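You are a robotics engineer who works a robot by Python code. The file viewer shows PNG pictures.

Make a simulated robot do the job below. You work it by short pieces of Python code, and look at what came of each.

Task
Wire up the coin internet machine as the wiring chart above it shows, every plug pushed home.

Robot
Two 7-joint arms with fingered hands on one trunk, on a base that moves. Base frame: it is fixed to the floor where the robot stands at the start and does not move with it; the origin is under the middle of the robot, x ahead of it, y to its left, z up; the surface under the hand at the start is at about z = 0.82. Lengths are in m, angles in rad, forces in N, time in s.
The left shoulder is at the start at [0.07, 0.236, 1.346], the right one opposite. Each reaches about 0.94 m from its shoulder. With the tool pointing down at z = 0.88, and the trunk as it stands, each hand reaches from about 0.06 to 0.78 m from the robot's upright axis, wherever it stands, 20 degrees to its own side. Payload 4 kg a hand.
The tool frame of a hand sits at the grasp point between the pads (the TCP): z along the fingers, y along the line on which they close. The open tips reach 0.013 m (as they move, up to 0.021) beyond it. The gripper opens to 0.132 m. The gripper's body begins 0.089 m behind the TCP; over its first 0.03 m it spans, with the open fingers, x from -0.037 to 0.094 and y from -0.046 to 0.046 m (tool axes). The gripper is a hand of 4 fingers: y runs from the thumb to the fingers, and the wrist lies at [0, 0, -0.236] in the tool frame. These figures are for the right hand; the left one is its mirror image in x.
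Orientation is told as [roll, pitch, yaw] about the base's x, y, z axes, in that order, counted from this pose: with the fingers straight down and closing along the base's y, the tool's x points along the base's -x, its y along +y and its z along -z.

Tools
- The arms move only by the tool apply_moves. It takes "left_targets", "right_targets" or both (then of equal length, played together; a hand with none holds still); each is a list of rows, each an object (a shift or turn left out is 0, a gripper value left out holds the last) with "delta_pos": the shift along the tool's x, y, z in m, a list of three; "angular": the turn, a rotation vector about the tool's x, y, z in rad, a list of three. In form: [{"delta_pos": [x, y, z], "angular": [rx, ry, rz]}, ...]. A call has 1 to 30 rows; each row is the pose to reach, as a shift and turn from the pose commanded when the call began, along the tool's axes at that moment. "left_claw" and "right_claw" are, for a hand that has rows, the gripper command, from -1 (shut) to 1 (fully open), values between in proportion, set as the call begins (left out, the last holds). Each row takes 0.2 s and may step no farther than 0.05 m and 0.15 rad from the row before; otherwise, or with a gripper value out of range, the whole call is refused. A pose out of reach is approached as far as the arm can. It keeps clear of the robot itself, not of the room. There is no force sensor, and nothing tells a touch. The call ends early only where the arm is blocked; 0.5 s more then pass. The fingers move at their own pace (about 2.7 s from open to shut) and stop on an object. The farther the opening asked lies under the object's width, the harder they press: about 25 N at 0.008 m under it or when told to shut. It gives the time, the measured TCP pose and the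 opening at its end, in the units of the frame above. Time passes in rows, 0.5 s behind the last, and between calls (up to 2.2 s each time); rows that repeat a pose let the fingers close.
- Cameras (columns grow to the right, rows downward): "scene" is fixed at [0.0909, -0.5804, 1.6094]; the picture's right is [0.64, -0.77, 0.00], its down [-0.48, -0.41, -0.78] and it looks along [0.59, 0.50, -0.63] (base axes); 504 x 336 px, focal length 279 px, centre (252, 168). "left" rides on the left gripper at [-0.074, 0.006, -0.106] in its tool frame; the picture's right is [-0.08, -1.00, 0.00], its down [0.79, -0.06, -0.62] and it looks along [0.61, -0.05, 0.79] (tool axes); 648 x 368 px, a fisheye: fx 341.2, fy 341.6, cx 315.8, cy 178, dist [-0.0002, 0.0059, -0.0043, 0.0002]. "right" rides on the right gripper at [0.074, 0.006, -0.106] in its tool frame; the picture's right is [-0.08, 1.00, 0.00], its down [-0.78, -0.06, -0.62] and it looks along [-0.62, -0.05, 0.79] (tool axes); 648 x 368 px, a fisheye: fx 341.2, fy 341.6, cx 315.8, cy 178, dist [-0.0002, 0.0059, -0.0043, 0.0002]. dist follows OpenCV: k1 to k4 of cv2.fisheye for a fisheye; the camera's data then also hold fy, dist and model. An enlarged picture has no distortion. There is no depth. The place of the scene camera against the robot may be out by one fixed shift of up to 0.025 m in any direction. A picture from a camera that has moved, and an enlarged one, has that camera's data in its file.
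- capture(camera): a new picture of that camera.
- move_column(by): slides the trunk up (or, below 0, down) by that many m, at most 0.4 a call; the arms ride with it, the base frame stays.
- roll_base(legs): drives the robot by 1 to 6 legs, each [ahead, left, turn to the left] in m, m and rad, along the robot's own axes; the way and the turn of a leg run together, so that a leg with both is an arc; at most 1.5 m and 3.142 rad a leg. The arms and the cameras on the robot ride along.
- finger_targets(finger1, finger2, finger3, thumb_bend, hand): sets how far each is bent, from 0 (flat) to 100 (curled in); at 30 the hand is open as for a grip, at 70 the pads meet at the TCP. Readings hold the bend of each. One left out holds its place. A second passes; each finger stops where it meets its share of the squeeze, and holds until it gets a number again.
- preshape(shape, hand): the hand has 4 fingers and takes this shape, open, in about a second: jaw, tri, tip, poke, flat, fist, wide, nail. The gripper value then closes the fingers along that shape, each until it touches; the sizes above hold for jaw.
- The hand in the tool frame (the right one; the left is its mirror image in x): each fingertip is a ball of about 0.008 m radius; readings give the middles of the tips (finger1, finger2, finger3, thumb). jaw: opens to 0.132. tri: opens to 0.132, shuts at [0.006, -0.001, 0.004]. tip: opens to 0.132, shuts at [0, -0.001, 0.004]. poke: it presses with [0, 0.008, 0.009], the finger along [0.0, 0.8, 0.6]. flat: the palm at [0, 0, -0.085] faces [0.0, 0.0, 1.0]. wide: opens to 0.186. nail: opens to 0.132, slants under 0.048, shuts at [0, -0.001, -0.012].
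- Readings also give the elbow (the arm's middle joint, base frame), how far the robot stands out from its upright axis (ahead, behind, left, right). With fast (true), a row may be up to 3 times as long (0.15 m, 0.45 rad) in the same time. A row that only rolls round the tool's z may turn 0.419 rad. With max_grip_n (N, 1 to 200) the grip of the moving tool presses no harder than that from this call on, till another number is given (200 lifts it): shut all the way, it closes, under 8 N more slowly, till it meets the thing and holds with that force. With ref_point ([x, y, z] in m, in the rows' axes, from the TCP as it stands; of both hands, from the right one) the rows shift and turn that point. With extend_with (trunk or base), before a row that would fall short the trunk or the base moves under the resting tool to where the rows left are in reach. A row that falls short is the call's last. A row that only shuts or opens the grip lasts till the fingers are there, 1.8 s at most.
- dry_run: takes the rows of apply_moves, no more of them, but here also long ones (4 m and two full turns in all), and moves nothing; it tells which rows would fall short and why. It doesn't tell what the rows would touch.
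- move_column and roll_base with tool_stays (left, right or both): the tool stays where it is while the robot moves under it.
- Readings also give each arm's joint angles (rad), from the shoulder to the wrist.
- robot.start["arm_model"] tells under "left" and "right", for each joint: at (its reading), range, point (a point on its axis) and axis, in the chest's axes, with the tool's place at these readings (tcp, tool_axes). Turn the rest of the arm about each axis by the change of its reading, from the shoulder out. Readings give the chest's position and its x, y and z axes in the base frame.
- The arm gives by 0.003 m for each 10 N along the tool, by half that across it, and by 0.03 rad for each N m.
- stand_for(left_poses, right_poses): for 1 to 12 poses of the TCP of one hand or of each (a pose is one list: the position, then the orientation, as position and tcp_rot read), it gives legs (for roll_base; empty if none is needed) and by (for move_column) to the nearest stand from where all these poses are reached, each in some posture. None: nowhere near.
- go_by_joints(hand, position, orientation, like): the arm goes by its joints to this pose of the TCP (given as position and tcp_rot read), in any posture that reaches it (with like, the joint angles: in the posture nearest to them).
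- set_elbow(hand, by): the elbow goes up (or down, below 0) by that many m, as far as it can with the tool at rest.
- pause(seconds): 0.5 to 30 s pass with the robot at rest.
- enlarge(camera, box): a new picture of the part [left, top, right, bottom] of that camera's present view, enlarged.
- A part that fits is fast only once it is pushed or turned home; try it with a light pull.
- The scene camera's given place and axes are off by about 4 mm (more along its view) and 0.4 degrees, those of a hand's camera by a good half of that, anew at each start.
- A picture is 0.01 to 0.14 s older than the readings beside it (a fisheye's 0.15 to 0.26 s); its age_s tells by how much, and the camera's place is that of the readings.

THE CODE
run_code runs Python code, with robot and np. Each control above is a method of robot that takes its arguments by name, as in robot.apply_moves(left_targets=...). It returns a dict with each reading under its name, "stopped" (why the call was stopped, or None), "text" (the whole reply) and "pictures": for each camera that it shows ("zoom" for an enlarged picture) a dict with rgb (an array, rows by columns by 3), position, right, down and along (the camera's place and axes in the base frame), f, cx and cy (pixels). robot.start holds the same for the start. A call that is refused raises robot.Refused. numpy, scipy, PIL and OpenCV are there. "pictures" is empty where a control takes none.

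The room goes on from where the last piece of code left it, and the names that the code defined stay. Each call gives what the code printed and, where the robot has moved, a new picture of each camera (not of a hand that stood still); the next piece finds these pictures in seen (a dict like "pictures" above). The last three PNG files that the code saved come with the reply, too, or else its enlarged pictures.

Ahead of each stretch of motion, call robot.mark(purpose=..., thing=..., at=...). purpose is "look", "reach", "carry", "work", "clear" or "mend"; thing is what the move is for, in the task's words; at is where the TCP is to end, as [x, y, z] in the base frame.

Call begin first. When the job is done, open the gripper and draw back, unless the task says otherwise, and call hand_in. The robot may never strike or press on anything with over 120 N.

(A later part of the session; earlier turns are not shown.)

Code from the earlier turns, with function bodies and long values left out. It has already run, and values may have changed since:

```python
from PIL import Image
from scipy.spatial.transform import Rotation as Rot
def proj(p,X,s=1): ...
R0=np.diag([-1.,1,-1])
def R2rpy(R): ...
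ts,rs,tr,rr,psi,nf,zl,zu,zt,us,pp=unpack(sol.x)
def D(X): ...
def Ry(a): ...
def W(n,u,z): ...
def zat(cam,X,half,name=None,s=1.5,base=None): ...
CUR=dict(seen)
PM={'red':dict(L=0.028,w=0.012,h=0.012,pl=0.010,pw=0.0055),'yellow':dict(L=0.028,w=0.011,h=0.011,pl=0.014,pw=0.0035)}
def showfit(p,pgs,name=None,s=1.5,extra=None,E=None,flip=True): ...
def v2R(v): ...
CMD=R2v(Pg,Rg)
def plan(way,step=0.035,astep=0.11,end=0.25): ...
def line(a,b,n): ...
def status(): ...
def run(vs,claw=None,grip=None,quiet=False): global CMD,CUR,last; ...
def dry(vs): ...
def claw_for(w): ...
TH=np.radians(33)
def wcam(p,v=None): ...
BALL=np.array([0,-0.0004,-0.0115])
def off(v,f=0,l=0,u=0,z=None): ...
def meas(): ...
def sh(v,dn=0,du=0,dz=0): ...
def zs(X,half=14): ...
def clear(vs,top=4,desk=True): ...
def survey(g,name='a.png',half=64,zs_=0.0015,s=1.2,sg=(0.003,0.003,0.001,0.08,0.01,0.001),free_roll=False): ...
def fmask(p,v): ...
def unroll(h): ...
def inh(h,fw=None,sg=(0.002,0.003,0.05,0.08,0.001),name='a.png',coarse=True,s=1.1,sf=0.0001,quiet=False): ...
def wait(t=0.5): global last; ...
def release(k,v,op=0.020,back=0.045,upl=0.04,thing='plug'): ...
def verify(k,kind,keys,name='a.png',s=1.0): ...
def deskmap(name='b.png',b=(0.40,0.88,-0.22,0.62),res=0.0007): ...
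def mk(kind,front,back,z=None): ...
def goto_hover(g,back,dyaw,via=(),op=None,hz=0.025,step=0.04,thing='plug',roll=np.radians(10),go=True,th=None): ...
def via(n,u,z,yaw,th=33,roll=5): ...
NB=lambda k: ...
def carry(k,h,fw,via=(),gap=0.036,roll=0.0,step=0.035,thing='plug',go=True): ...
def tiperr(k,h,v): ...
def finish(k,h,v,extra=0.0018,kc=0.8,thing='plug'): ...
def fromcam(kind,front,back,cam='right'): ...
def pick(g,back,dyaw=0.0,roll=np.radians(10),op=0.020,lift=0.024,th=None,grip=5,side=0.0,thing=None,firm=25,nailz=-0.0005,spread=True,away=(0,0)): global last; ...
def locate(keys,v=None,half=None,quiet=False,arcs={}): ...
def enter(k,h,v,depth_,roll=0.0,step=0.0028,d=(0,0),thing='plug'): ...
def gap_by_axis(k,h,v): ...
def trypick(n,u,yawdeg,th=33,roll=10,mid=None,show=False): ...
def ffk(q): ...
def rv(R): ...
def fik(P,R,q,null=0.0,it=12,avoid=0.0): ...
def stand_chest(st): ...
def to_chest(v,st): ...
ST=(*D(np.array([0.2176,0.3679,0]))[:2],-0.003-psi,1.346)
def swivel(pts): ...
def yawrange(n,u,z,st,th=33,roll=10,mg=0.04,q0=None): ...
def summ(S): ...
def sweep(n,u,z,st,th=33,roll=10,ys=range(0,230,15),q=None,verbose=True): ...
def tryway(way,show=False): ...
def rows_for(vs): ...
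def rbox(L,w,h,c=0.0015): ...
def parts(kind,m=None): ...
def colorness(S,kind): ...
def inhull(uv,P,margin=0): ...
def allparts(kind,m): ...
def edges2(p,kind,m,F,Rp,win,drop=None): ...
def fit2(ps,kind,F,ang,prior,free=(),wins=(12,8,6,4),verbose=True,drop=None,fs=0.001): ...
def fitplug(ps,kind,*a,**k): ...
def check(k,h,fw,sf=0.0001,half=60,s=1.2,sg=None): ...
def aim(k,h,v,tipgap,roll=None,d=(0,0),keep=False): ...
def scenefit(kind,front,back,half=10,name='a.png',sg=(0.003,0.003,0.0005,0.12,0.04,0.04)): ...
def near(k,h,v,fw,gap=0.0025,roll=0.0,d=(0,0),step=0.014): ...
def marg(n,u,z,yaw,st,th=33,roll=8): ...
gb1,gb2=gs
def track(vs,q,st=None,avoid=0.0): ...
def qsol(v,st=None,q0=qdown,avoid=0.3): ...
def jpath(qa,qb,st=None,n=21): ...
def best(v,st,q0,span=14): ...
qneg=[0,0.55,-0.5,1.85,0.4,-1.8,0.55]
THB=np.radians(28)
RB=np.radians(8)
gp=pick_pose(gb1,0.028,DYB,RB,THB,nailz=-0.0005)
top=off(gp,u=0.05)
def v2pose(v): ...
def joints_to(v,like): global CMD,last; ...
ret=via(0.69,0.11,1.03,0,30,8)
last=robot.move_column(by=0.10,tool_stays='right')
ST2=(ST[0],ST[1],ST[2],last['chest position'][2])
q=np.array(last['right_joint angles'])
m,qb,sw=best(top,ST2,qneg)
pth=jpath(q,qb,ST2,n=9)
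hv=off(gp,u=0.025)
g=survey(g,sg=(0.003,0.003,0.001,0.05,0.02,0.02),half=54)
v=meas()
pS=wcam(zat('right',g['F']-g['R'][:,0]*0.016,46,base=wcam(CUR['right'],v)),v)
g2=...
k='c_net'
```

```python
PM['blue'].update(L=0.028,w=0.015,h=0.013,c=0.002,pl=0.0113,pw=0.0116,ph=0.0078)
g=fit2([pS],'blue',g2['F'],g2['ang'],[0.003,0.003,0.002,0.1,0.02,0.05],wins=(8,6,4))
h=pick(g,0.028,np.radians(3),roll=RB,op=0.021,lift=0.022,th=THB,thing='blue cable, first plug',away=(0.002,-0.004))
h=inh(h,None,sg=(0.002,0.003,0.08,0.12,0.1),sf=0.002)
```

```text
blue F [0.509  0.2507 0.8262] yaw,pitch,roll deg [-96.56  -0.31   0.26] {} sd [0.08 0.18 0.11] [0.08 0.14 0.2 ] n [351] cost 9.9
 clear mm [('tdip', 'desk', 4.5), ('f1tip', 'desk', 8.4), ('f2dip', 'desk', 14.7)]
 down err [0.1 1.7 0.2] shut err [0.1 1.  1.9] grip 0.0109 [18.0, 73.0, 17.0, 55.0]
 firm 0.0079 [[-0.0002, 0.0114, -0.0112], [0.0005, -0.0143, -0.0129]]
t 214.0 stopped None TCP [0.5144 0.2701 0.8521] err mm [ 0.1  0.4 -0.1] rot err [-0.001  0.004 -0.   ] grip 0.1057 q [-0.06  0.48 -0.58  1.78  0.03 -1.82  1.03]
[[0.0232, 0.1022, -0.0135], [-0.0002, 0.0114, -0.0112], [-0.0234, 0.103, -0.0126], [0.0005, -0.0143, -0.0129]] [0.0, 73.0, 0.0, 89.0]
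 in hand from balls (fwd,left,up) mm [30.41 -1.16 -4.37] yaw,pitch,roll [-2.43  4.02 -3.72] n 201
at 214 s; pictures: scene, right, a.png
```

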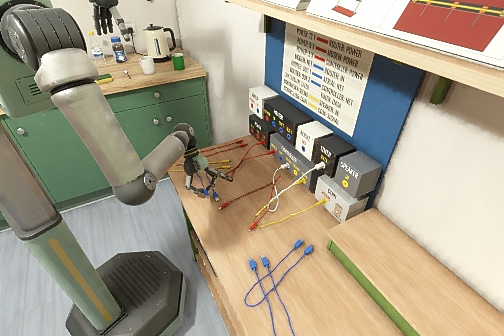

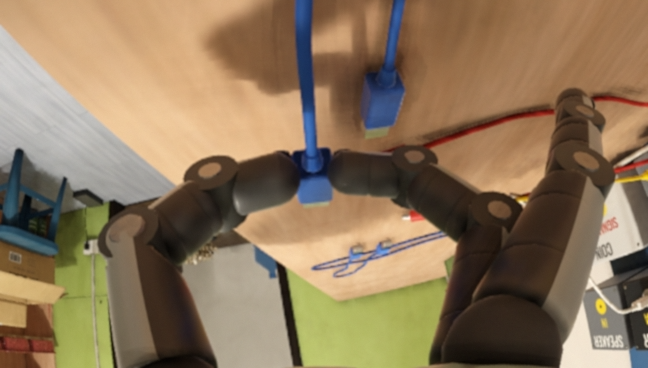

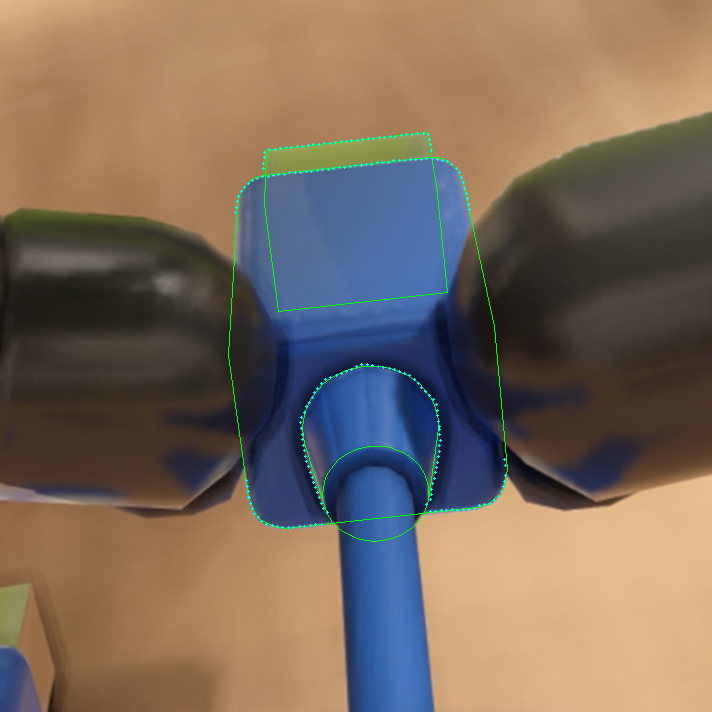

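```python
h,v=carry(k,h,None,via=[via(0.585,0.245,0.885,-62,28,8),via(0.72,0.275,0.905,-20,28,6)],gap=0.03,step=0.035,thing='blue plug to controller NET')
if v is not None: deskmap()
```

```text
clear mm [('f3tip', 'POWER', 37.1), ('f3tip', 'CTRL', 37.3), ('tdip', 'desk', 37.3)]
t 218.7 stopped None TCP [0.8141 0.2933 0.8685] err mm [ 0.3 -0.6 -0.7] rot err [ 0.001 -0.002 -0.001] grip 0.1063 q [ 0.36  0.62 -0.44  1.25 -0.56 -0.79 -0.26]
 in hand from balls (fwd,left,up) mm [29.69 -0.98 -4.93] yaw,pitch,roll [-2.39  2.46 -3.55] n 196
 rings [('c_coin', 101, 12.12), ('c_net', 85, 12.09), ('p5', 46, 12.09)] cost 0.65 true - CMD [0.1  0.49 0.31]
 tip - hole (n,u,z) mm [-19.37   0.5   -0.42] yaw,pitch,roll [ 0.07 -1.43  0.3 ]
 f3 front - face mm [-37.  396.2 898.5]
at 219 s; pictures: scene, right, a.png, b.png
```

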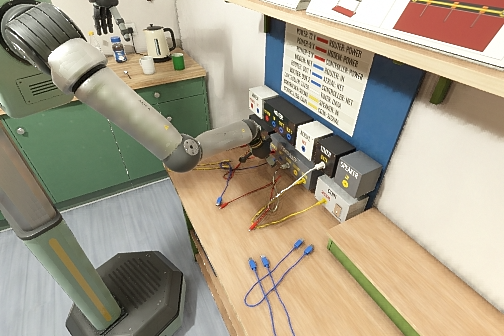

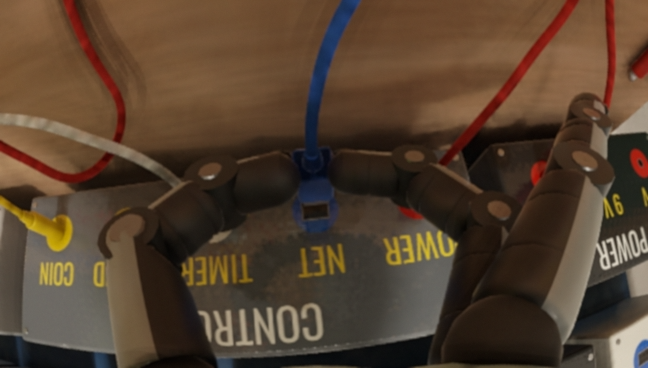

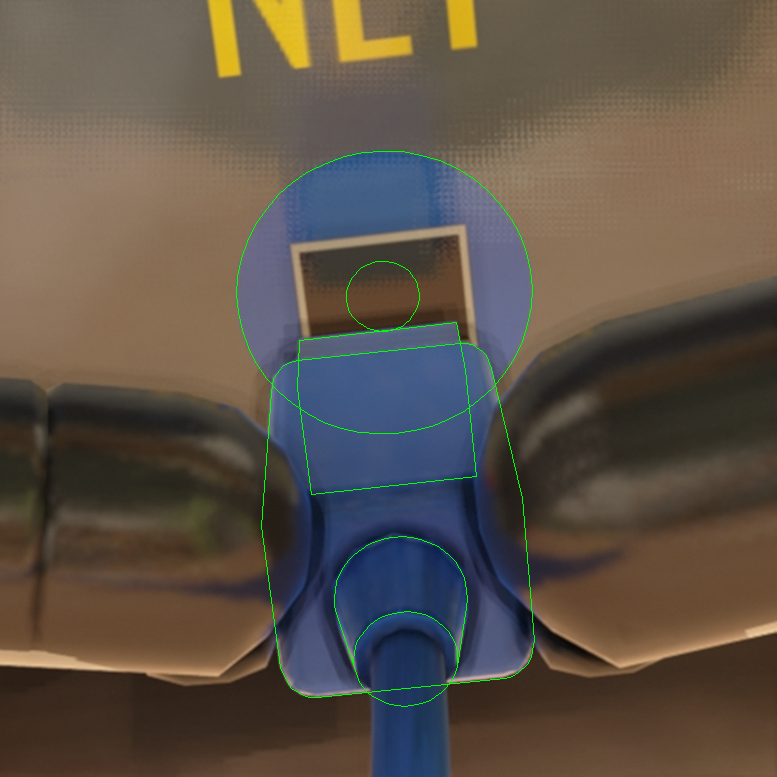

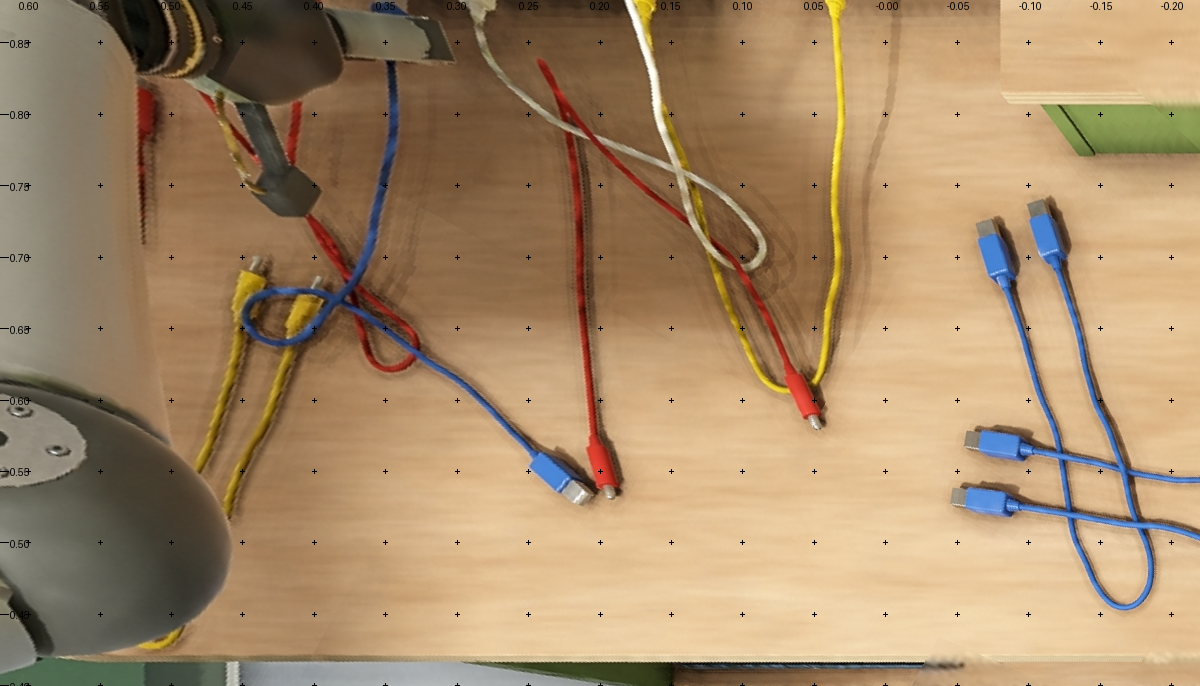

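```python
TN='blue plug into controller NET'
h,v=near(k,h,v,None,gap=0.002)
```

```text
t 221.0 stopped None TCP [0.8317 0.294  0.8695] err mm [0.5 0.7 0.7] rot err [-0.002  0.002 -0.001] grip 0.1063 q [ 0.4   0.6  -0.46  1.19 -0.52 -0.77 -0.3 ]
 in hand from balls (fwd,left,up) mm [29.89 -0.98 -4.93] yaw,pitch,roll [-2.41  2.76 -3.41] n 197
 rings [('c_coin', 101, 12.05), ('c_sound', 74, 12.05), ('c_net', 69, 12.06)] cost 0.35 true - CMD [-0.42  1.06  0.37]
 tip - hole (n,u,z) mm [-2.31  0.58 -0.02] yaw,pitch,roll [-0.05  0.1  -0.15]
 f3 front - face mm [-20.6 396.5 897.3]
at 221 s; pictures: scene, right, a.png
```

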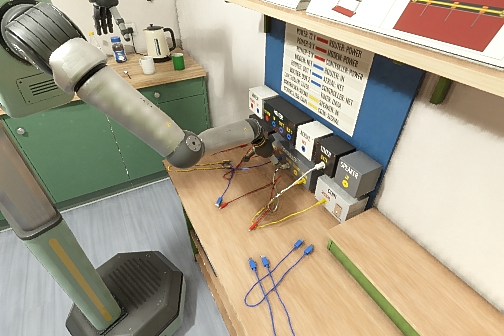

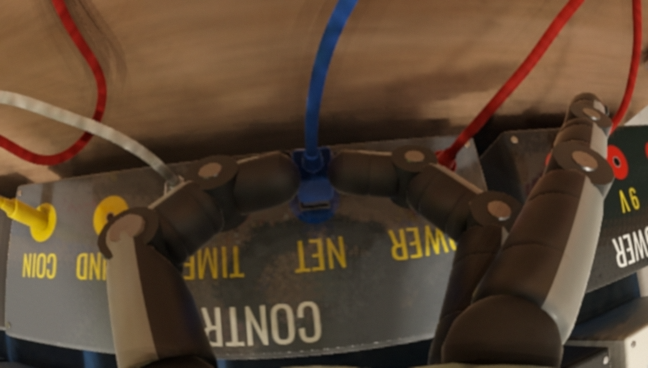

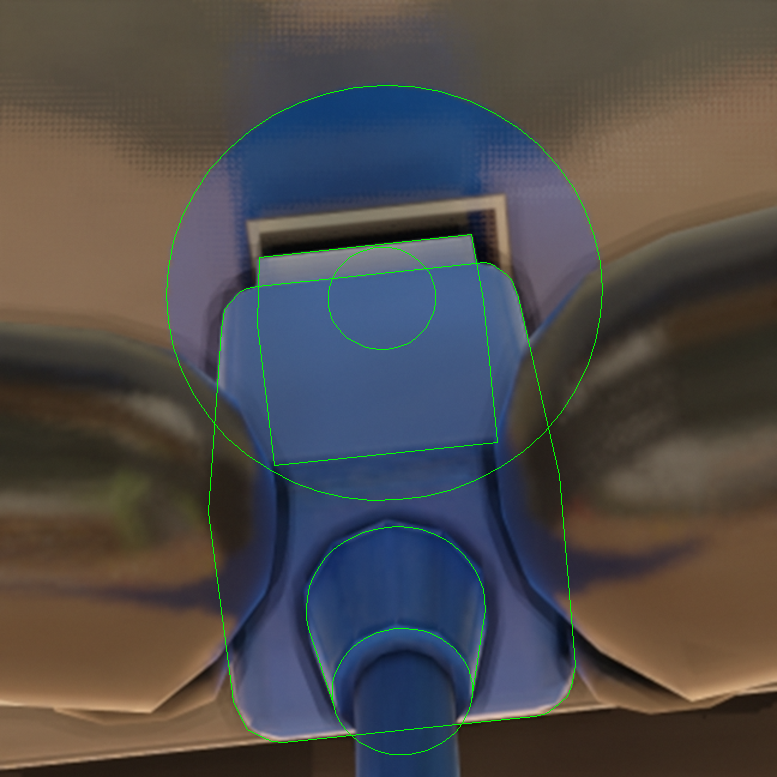

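```python
enter(k,h,v,0.0095,step=0.0028,thing=TN,d=(0,0.0001))
h2,v=check(k,h,None,sf=0.0015,half=45)
```

```text
t 222.7 stopped None TCP [0.8397 0.2919 0.8683] err mm [-3.4 -0.9 -0.6] rot err [ 0.001  0.    -0.001] grip 0.1063 q [ 0.43  0.59 -0.47  1.14 -0.52 -0.74 -0.32]
 in hand from balls (fwd,left,up) mm [29.24 -0.88 -4.29] yaw,pitch,roll [-2.38  3.33 -3.47] n 196
 rings [('c_coin', 101, 12.08), ('c_sound', 88, 12.07), ('c_net', 62, 11.76)] cost 1.86 true - CMD [-4.06  0.63 -0.34]
 tip - hole (n,u,z) mm [ 5.24 -0.35  0.22] yaw,pitch,roll [0.08 0.63 0.02]
 f3 front - face mm [-12.6 395.4 897.1]
at 223 s; pictures: scene, right, a.png
```

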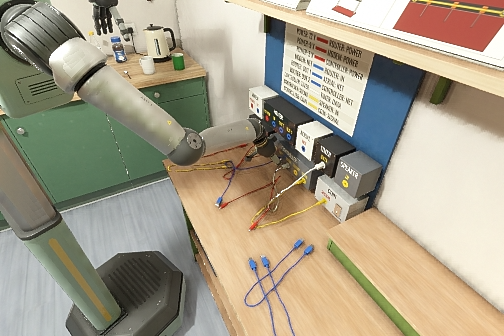

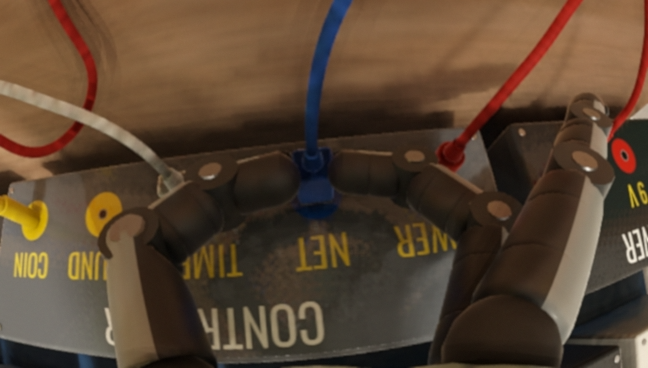

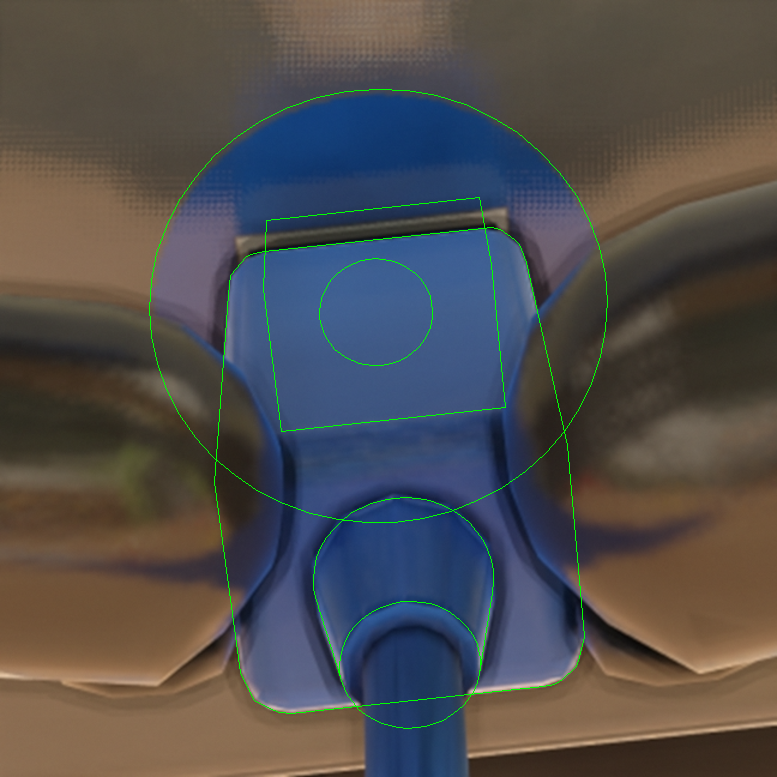

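```python
h3,v=finish(k,h2,v,extra=0.0012,thing=TN); print(gap_by_axis(k,h3,v))
```

```text
t 224.5 stopped None TCP [0.8439 0.2931 0.8688] err mm [-6.4  0.3 -0.4] rot err [0.002 0.003 0.   ] grip 0.1063 q [ 0.45  0.58 -0.47  1.11 -0.52 -0.74 -0.33]
 in hand from balls (fwd,left,up) mm [28.95 -0.86 -4.27] yaw,pitch,roll [-2.45  2.96 -3.59] n 197
 rings [('c_coin', 101, 12.15), ('c_sound', 100, 12.14), ('c_net', 59, 12.09)] cost 0.22 true - CMD [-6.25  0.95 -0.18]
 tip - hole (n,u,z) mm [10.03  0.02  0.49] yaw,pitch,roll [ 0.07  0.08 -0.04]
 f3 front - face mm [ -7.5 395.7 897.6]
(np.float64(-5.927438418329894e-05), np.float64(0.0012652726395480424))
at 225 s; pictures: scene, right, a.png
```

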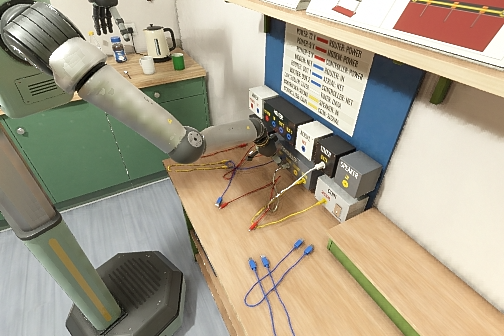

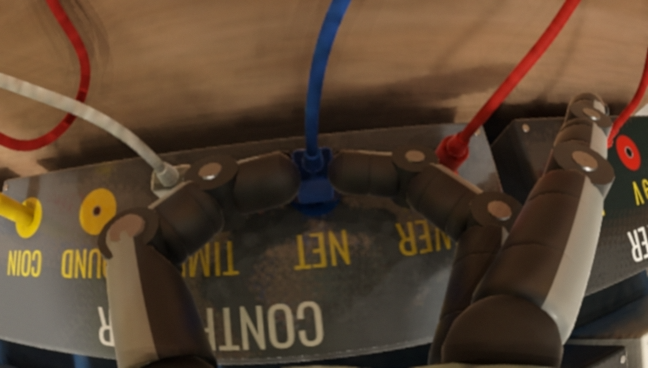

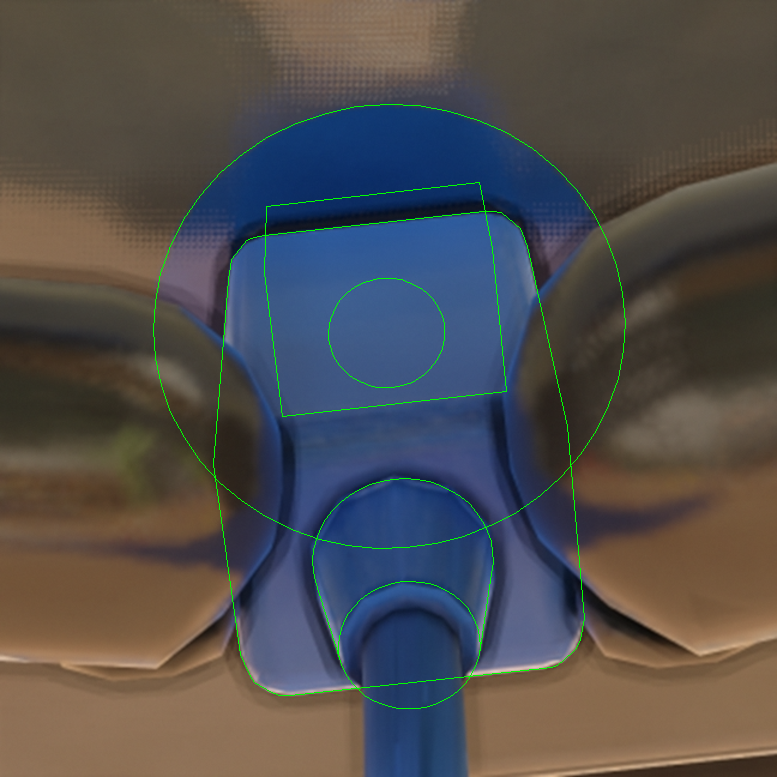

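```python
robot.mark(purpose='work',thing='blue plug, light pull check',at=sh(CMD,-0.008)[:3].tolist())
w=sh(CMD,-0.0076,0,0); run(line(CMD,w,2)+[w],quiet=True); wait()
h4,v=check(k,h3,None,sf=0.0015,half=45); gpz=gap_by_axis(k,h4,v); print(gpz)
if gpz[0]<0.0005:
    release(k,v,op=0.019,thing='blue plug'); wait()
    verify(k,'blue',NB(k)); deskmap()
```

```text
t 225.7 stopped None TCP [0.8437 0.2931 0.8691] err mm [ 1.   0.3 -0.1] rot err [ 0.002 -0.004 -0.002] grip 0.1063 q [ 0.44  0.59 -0.47  1.13 -0.52 -0.74 -0.32]
 in hand from balls (fwd,left,up) mm [29.28 -0.94 -4.7 ] yaw,pitch,roll [-2.37  2.56 -3.63] n 191
 rings [('c_coin', 101, 12.14), ('c_sound', 100, 12.13), ('c_net', 61, 12.11)] cost 0.19 true - CMD [1.11 1.06 0.04]
 tip - hole (n,u,z) mm [10.07  0.01  0.41] yaw,pitch,roll [0.04 0.08 0.09]
 f3 front - face mm [ -7.7 395.7 898.2]
(np.float64(9.547104376255911e-05), np.float64(0.0012306284430814382))
t 228.1 stopped None TCP [0.7987 0.2914 0.9093] err mm [-0.5  0.5 -0.1] rot err [ 0.002 -0.001 -0.002] grip 0.0189 q [ 0.29  0.67 -0.37  1.44 -0.66 -0.87 -0.16]
t 228.6 stopped None TCP [0.7992 0.2911 0.909 ] err mm [-0.1  0.2 -0.4] rot err [ 0.002 -0.001 -0.002] grip 0.0189 q [ 0.29  0.67 -0.37  1.43 -0.66 -0.87 -0.16]
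c_net front - hole mm [-1.25 -0.01  0.6 ] [-0.2  0.7  0. ]
at 229 s; pictures: scene, right, a.png, b.png
```

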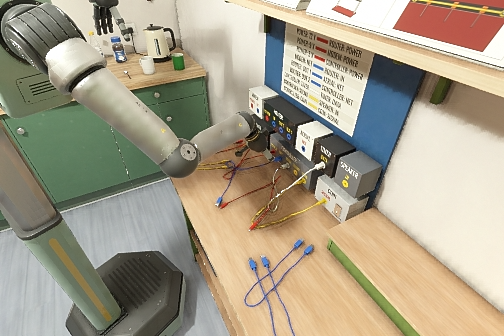

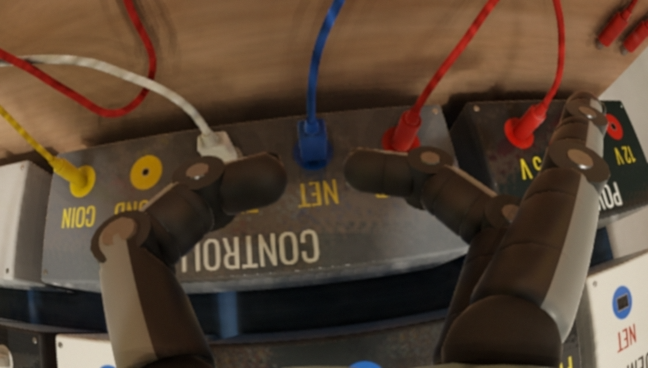

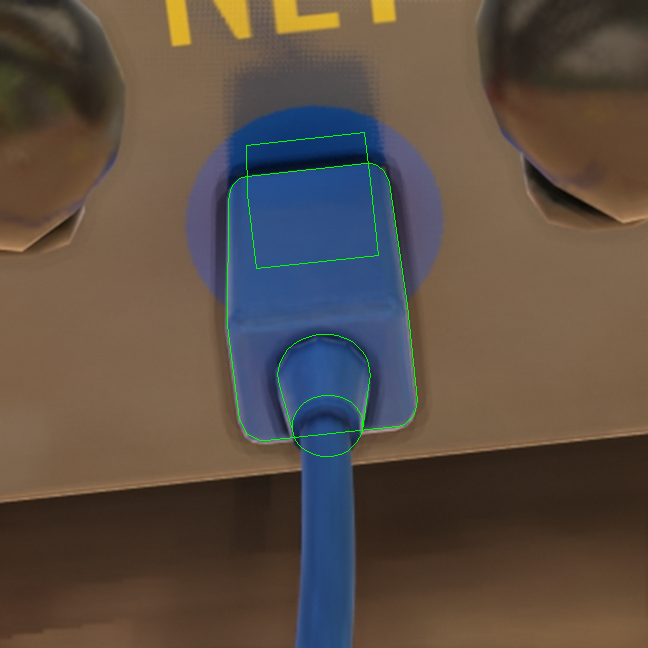

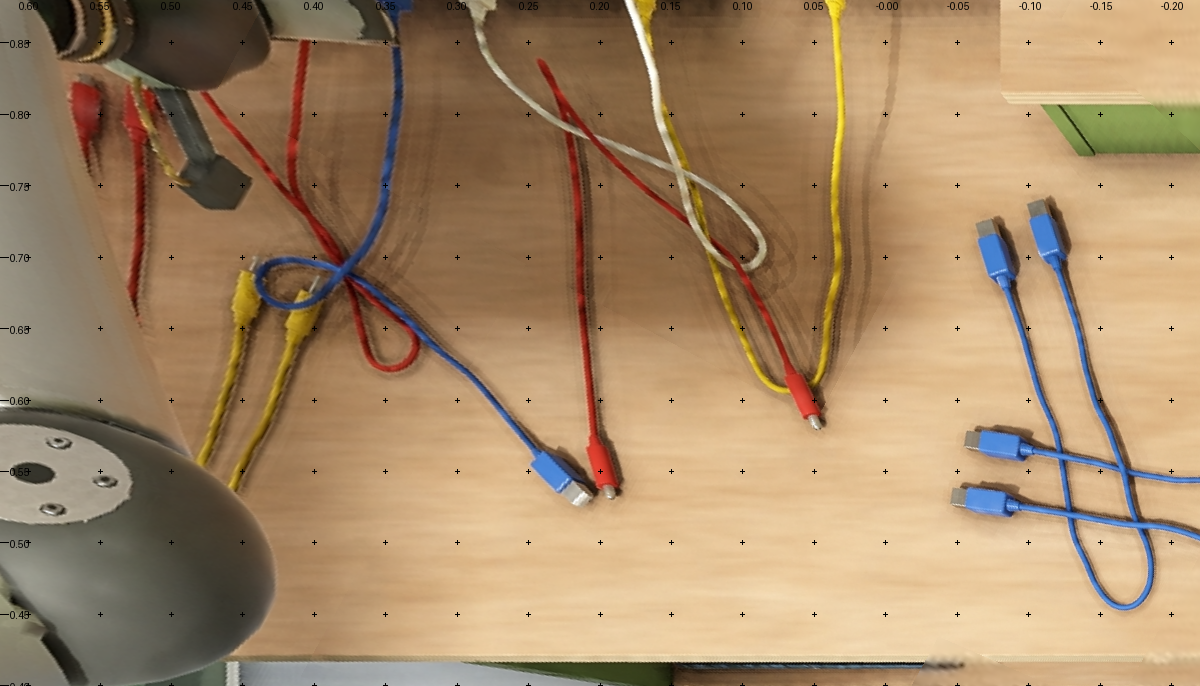

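```python
gy=scenefit('yellow',(0.675,0.402),(0.648,0.412),name=None); gy2=scenefit('yellow',(0.690,0.443),(0.662,0.451),name=None)
p=zs(W(0.67,0.40,0.83),16); showfit(p,[gy,gy2],'a.png',2.2,flip=False)
CUR['left']=robot.capture(camera='left')['pictures']['left']
print(proj(CUR['left'],W(0.67,0.40,0.83)))
Image.fromarray(CUR['left']['rgb']).resize((1296,736),Image.LANCZOS).save('b.png')
```

```text
yellow F [0.6739 0.3999 0.8249] yaw,pitch,roll deg [-23.11   0.24  -0.01] {} sd [0.51 0.55 0.5 ] [3.31 2.54 0.06] n [43] cost 0.8
yellow F [0.6879 0.441  0.8248] yaw,pitch,roll deg [-15.03   0.71  -0.  ] {} sd [0.55 0.6  0.5 ] [3.02 2.25 0.06] n [39] cost 0.7
[[522.0822 -51.9066]]
at 229 s; pictures: a.png, b.png
```

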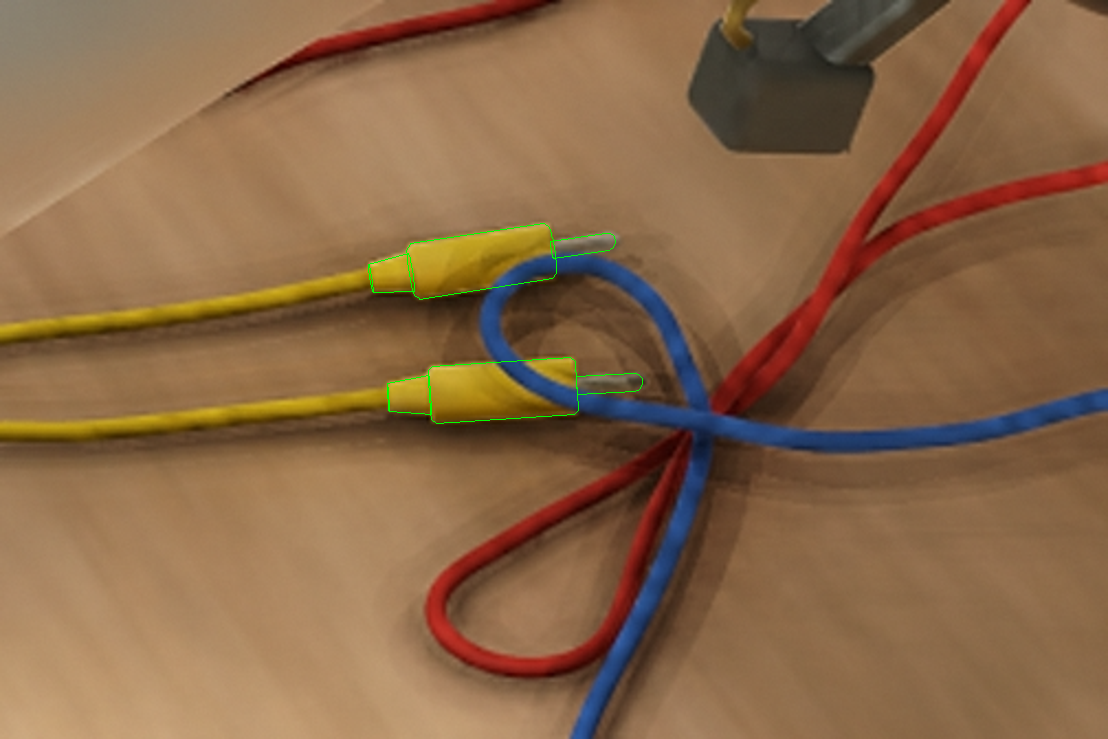

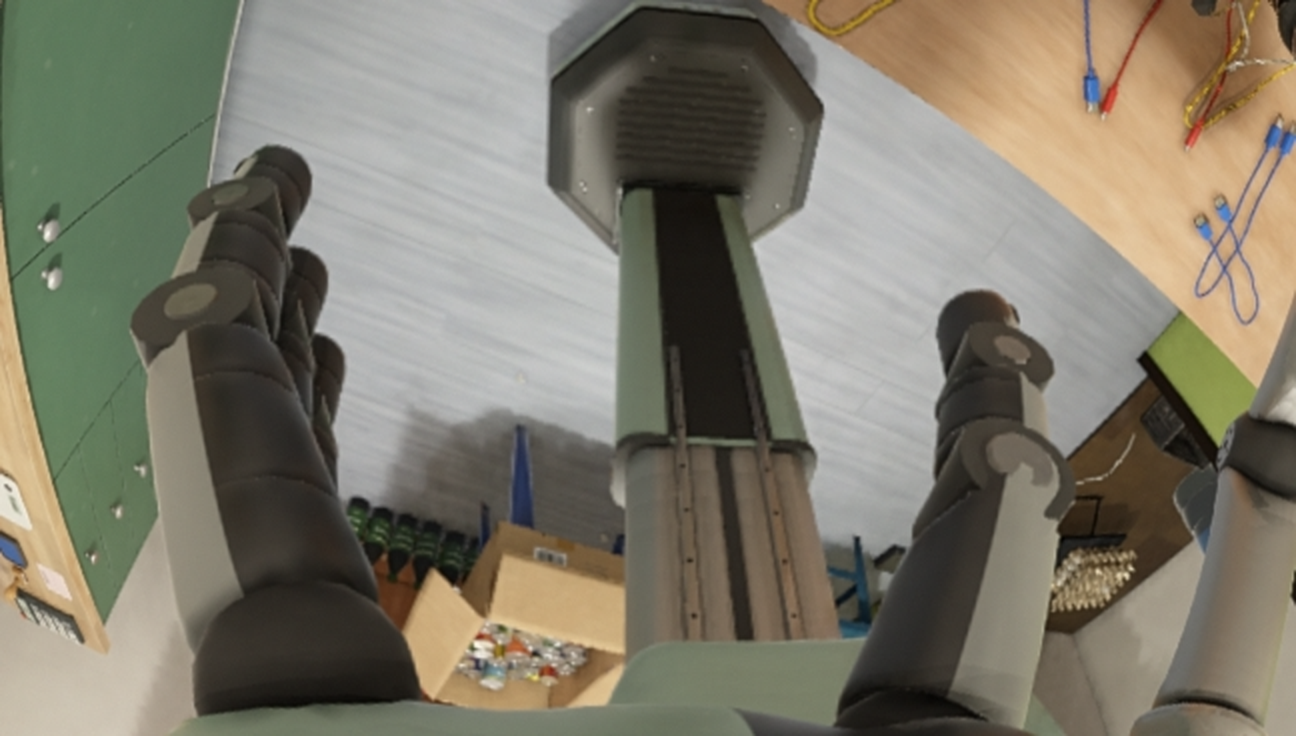

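```python
ok=goto_hover(gy,0.029,0,via=[via(0.725,0.335,0.915,-10,33,7)],op=0.018,thing='yellow cable, first plug')
if ok: g=survey(gy,half=54)
```

```text
clear mm [('tdip', 'desk', 3.9), ('f1tip', 'desk', 11.4), ('f2dip', 'desk', 16.8), ('f1dip', 'desk', 20.8)]
t 231.4 stopped None TCP [0.6532 0.4087 0.8499] err mm [ 1.  -1.4  0.1] rot err [-0.004 -0.001  0.004] grip 0.018 q [ 0.32  0.58 -1.04  1.61  0.14 -1.25  0.17]
yellow F [0.6752 0.398  0.8256] yaw,pitch,roll deg [-23.24   0.45  -0.01] {} sd [0.26 0.26 0.17] [0.13 0.28 0.06] n [113] cost 1.8
 from balls [ 31.5   0.4 -33.7] yaw rel -0.3
at 231 s; pictures: scene, right, a.png
```

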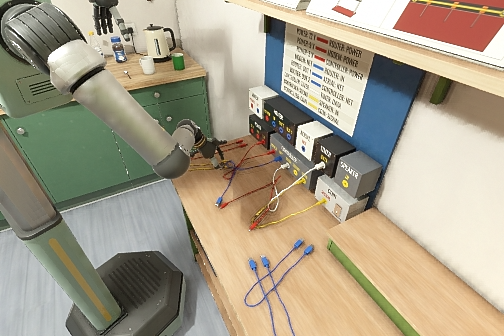

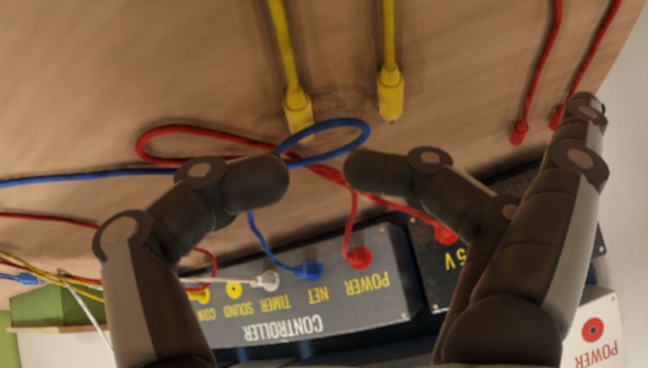

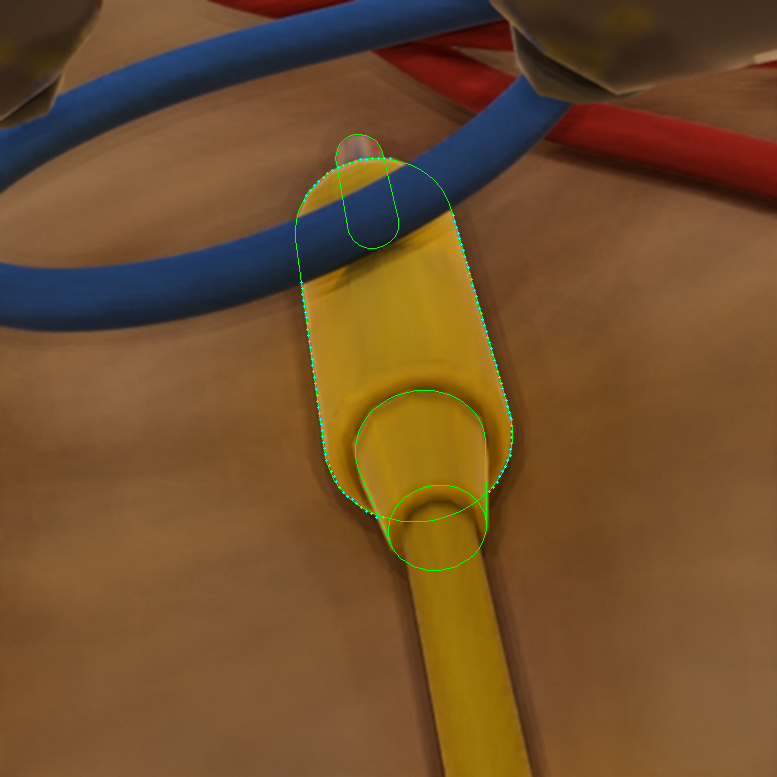

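```python
FW=0.0305
h=pick(g,0.029,0,op=0.018,lift=0.018,thing='yellow cable, first plug',away=(-0.036,0.012))
h=inh(h,FW,sg=(0.002,0.003,0.08,0.12,0.001))
```

```text
clear mm [('tdip', 'desk', 2.7), ('f1tip', 'desk', 10.2), ('f2dip', 'desk', 15.6)]
 down err [-0.5 -0.3  1.2] shut err [ 0.1 -0.6  2.1] grip 0.0029 [13.0, 74.0, 12.0, 88.0]
 firm 0.0004 [[0.0003, 0.008, -0.0099], [0.0007, -0.0137, -0.0115]]
t 238.5 stopped None TCP [0.6163 0.4207 0.8489] err mm [-1.2  0.4  0.5] rot err [-0.002  0.002 -0.002] grip 0.1032 q [ 0.34  0.58 -1.18  1.66  0.25 -1.31  0.19]
[[0.0231, 0.1031, -0.0128], [0.0003, 0.008, -0.0099], [-0.0234, 0.103, -0.0127], [0.0007, -0.0137, -0.0115]] [1.0, 74.0, 1.0, 88.0]
 in hand from balls (fwd,left,up) mm [ 30.47   0.49 -10.1 ] yaw,pitch,roll [ 2.99 -3.25 -0.01] n 52
at 239 s; pictures: scene, right, a.png
```

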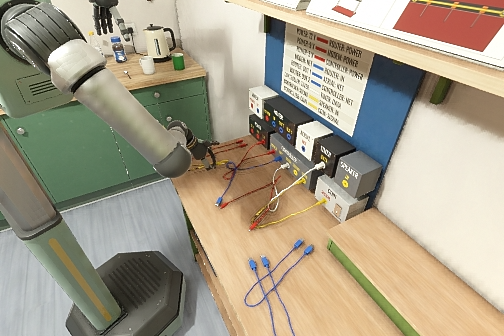

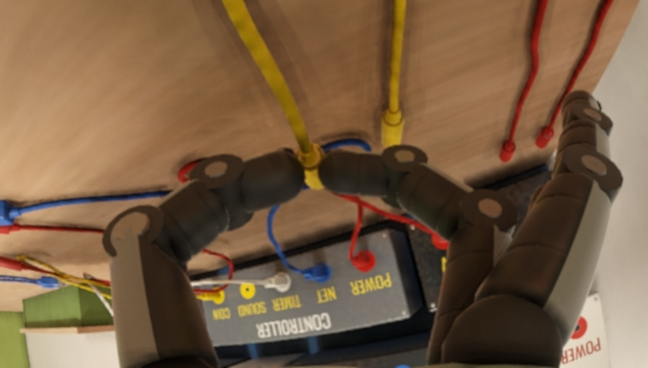

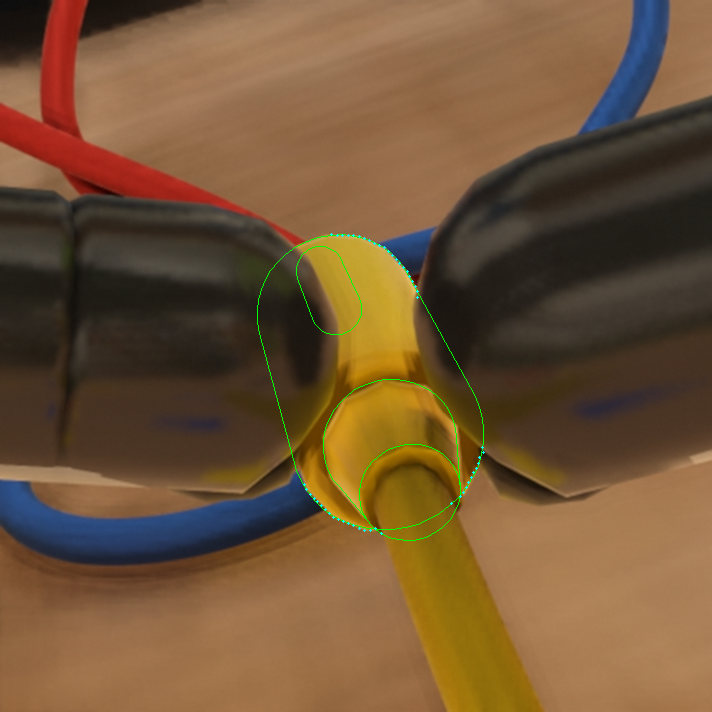

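```python
Hh=Ry(-TH)@R0
for nm in('h0','h1','h5','h6','h7','h8','h9','hh'):
    x=globals().get(nm)
    if isinstance(x,dict) and 'Ft' in x:
        a=Rot.from_matrix(Hh@x['Rt']).as_euler('ZYX'); print(nm,x['kind'],(Hh@(x['Ft']-BALL)*1000).round(1),np.degrees([a[0],-a[1]]).round(1))
v0=np.r_[0,0,0,0,TH,0]; p=h['p']; mask=fmask(p,v0)
def dropm(mask):
    def drop(E):
        q=np.clip(np.round(E).astype(int),0,mask.shape[0]-1); return mask[q[:,1],q[:,0]]
    return drop
g2=fit2([p],'yellow',h['F'],h['ang'],[0.002,0.002,0.002,0.1,0.1,0.001],wins=(8,6,4),drop=dropm(mask))
print((g2['F']-v2R(v0)@BALL)*1000,np.degrees(g2['ang']))
showfit(p,[g2],'a.png',1.5,E=g2['E'][0])
B=CMD[:3]+v2R(CMD)@BALL
p2=zs(B,10); Image.fromarray(p2['rgb']).resize((1008,672),Image.LANCZOS).save('b.png')
```

```text
h0 red [22.7 -0.7 -7.5] [-0.6 -0.5]
h1 red [25.1 -0.7 -6.4] [0.3 6.3]
h5 red [21.8 -0.5 -5.3] [1.1 9.7]
h6 red [16.5 -0.9 -6.5] [ 0.3 11.8]
h7 red [15.2 -0.7 -6.5] [ 1.4 11.5]
h8 red [15.2 -0.7 -6.5] [ 1.5 11.6]
h9 red [15.1 -0.7 -6.6] [ 1.7 11.3]
hh red [22.5 -0.6 -5.5] [1.1 9.7]
yellow F [ 0.0232  0.0091 -0.0006] yaw,pitch,roll deg [24.32 -2.96 -0.01] {} sd [0.81 0.1  0.26] [0.2  0.34 0.06] n [92] cost 3.7
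[ 31.1594   0.4394 -10.2929] [ 2.955  -2.9598 -0.0135]
at 239 s; pictures: a.png, b.png
```

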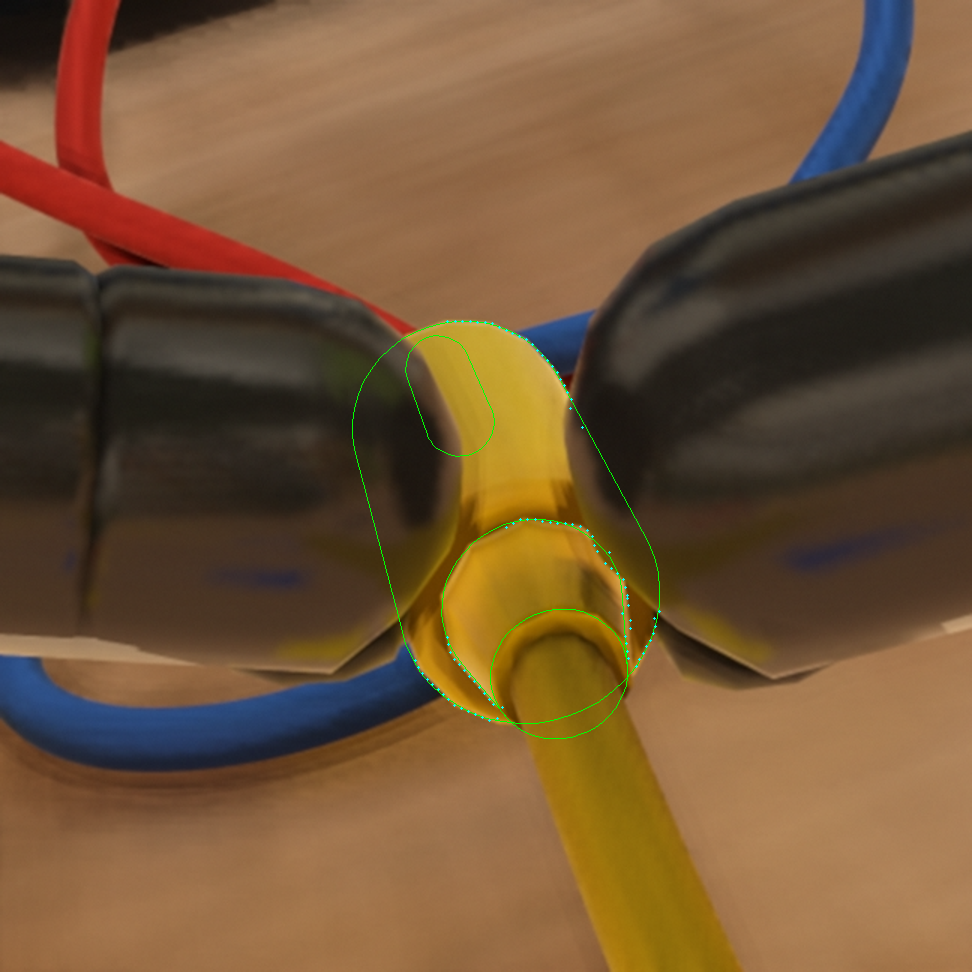

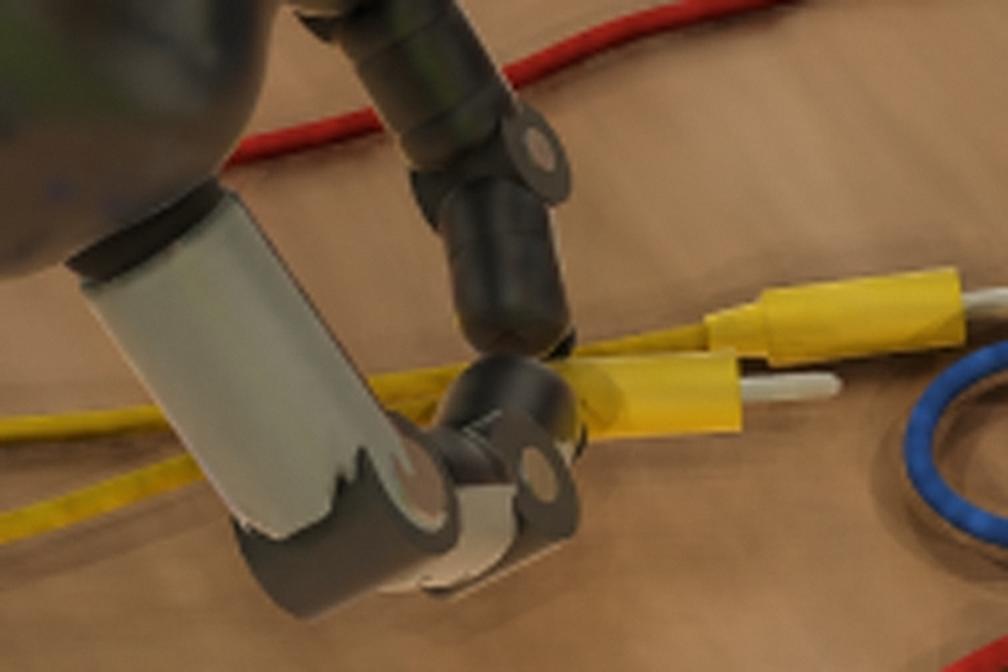

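```python
k='c_sound'; RL=np.radians(8)
h,v=carry(k,h,FW,via=[via(0.645,0.35,0.905,-22,33,9),via(0.745,0.215,0.92,-8,34,8)],gap=0.034,roll=RL,step=0.035,thing='yellow plug to controller SOUND')
if v is not None: deskmap()
```

```text
clear mm [('f3tip', 'CTRL', 32.9), ('tdip', 'desk', 38.9), ('f3dip', 'CTRL', 41.3)]
t 242.7 stopped None TCP [0.8086 0.1841 0.8721] err mm [-1.5  0.1  0.1] rot err [-0.003  0.003 -0.003] grip 0.1036 q [ 0.13  0.77 -0.31  1.34 -0.42 -0.6  -0.23]
 in hand from balls (fwd,left,up) mm [30.48  0.66 -9.89] yaw,pitch,roll [ 3.54 -2.24 -0.03] n 50
 rings [('coin', 102, 12.11), ('c_sound', 73, 12.12), ('c_net', 85, 12.14), ('r_in', 120, 12.17)] cost 0.4 true - CMD [-1.28  0.97  0.15]
 tip - hole (n,u,z) mm [-22.58   0.91   0.5 ] yaw,pitch,roll [0.19 0.88 7.77]
 f3 front - face mm [-34.2 282.8 910.2]
at 243 s; pictures: scene, right, a.png, b.png
```

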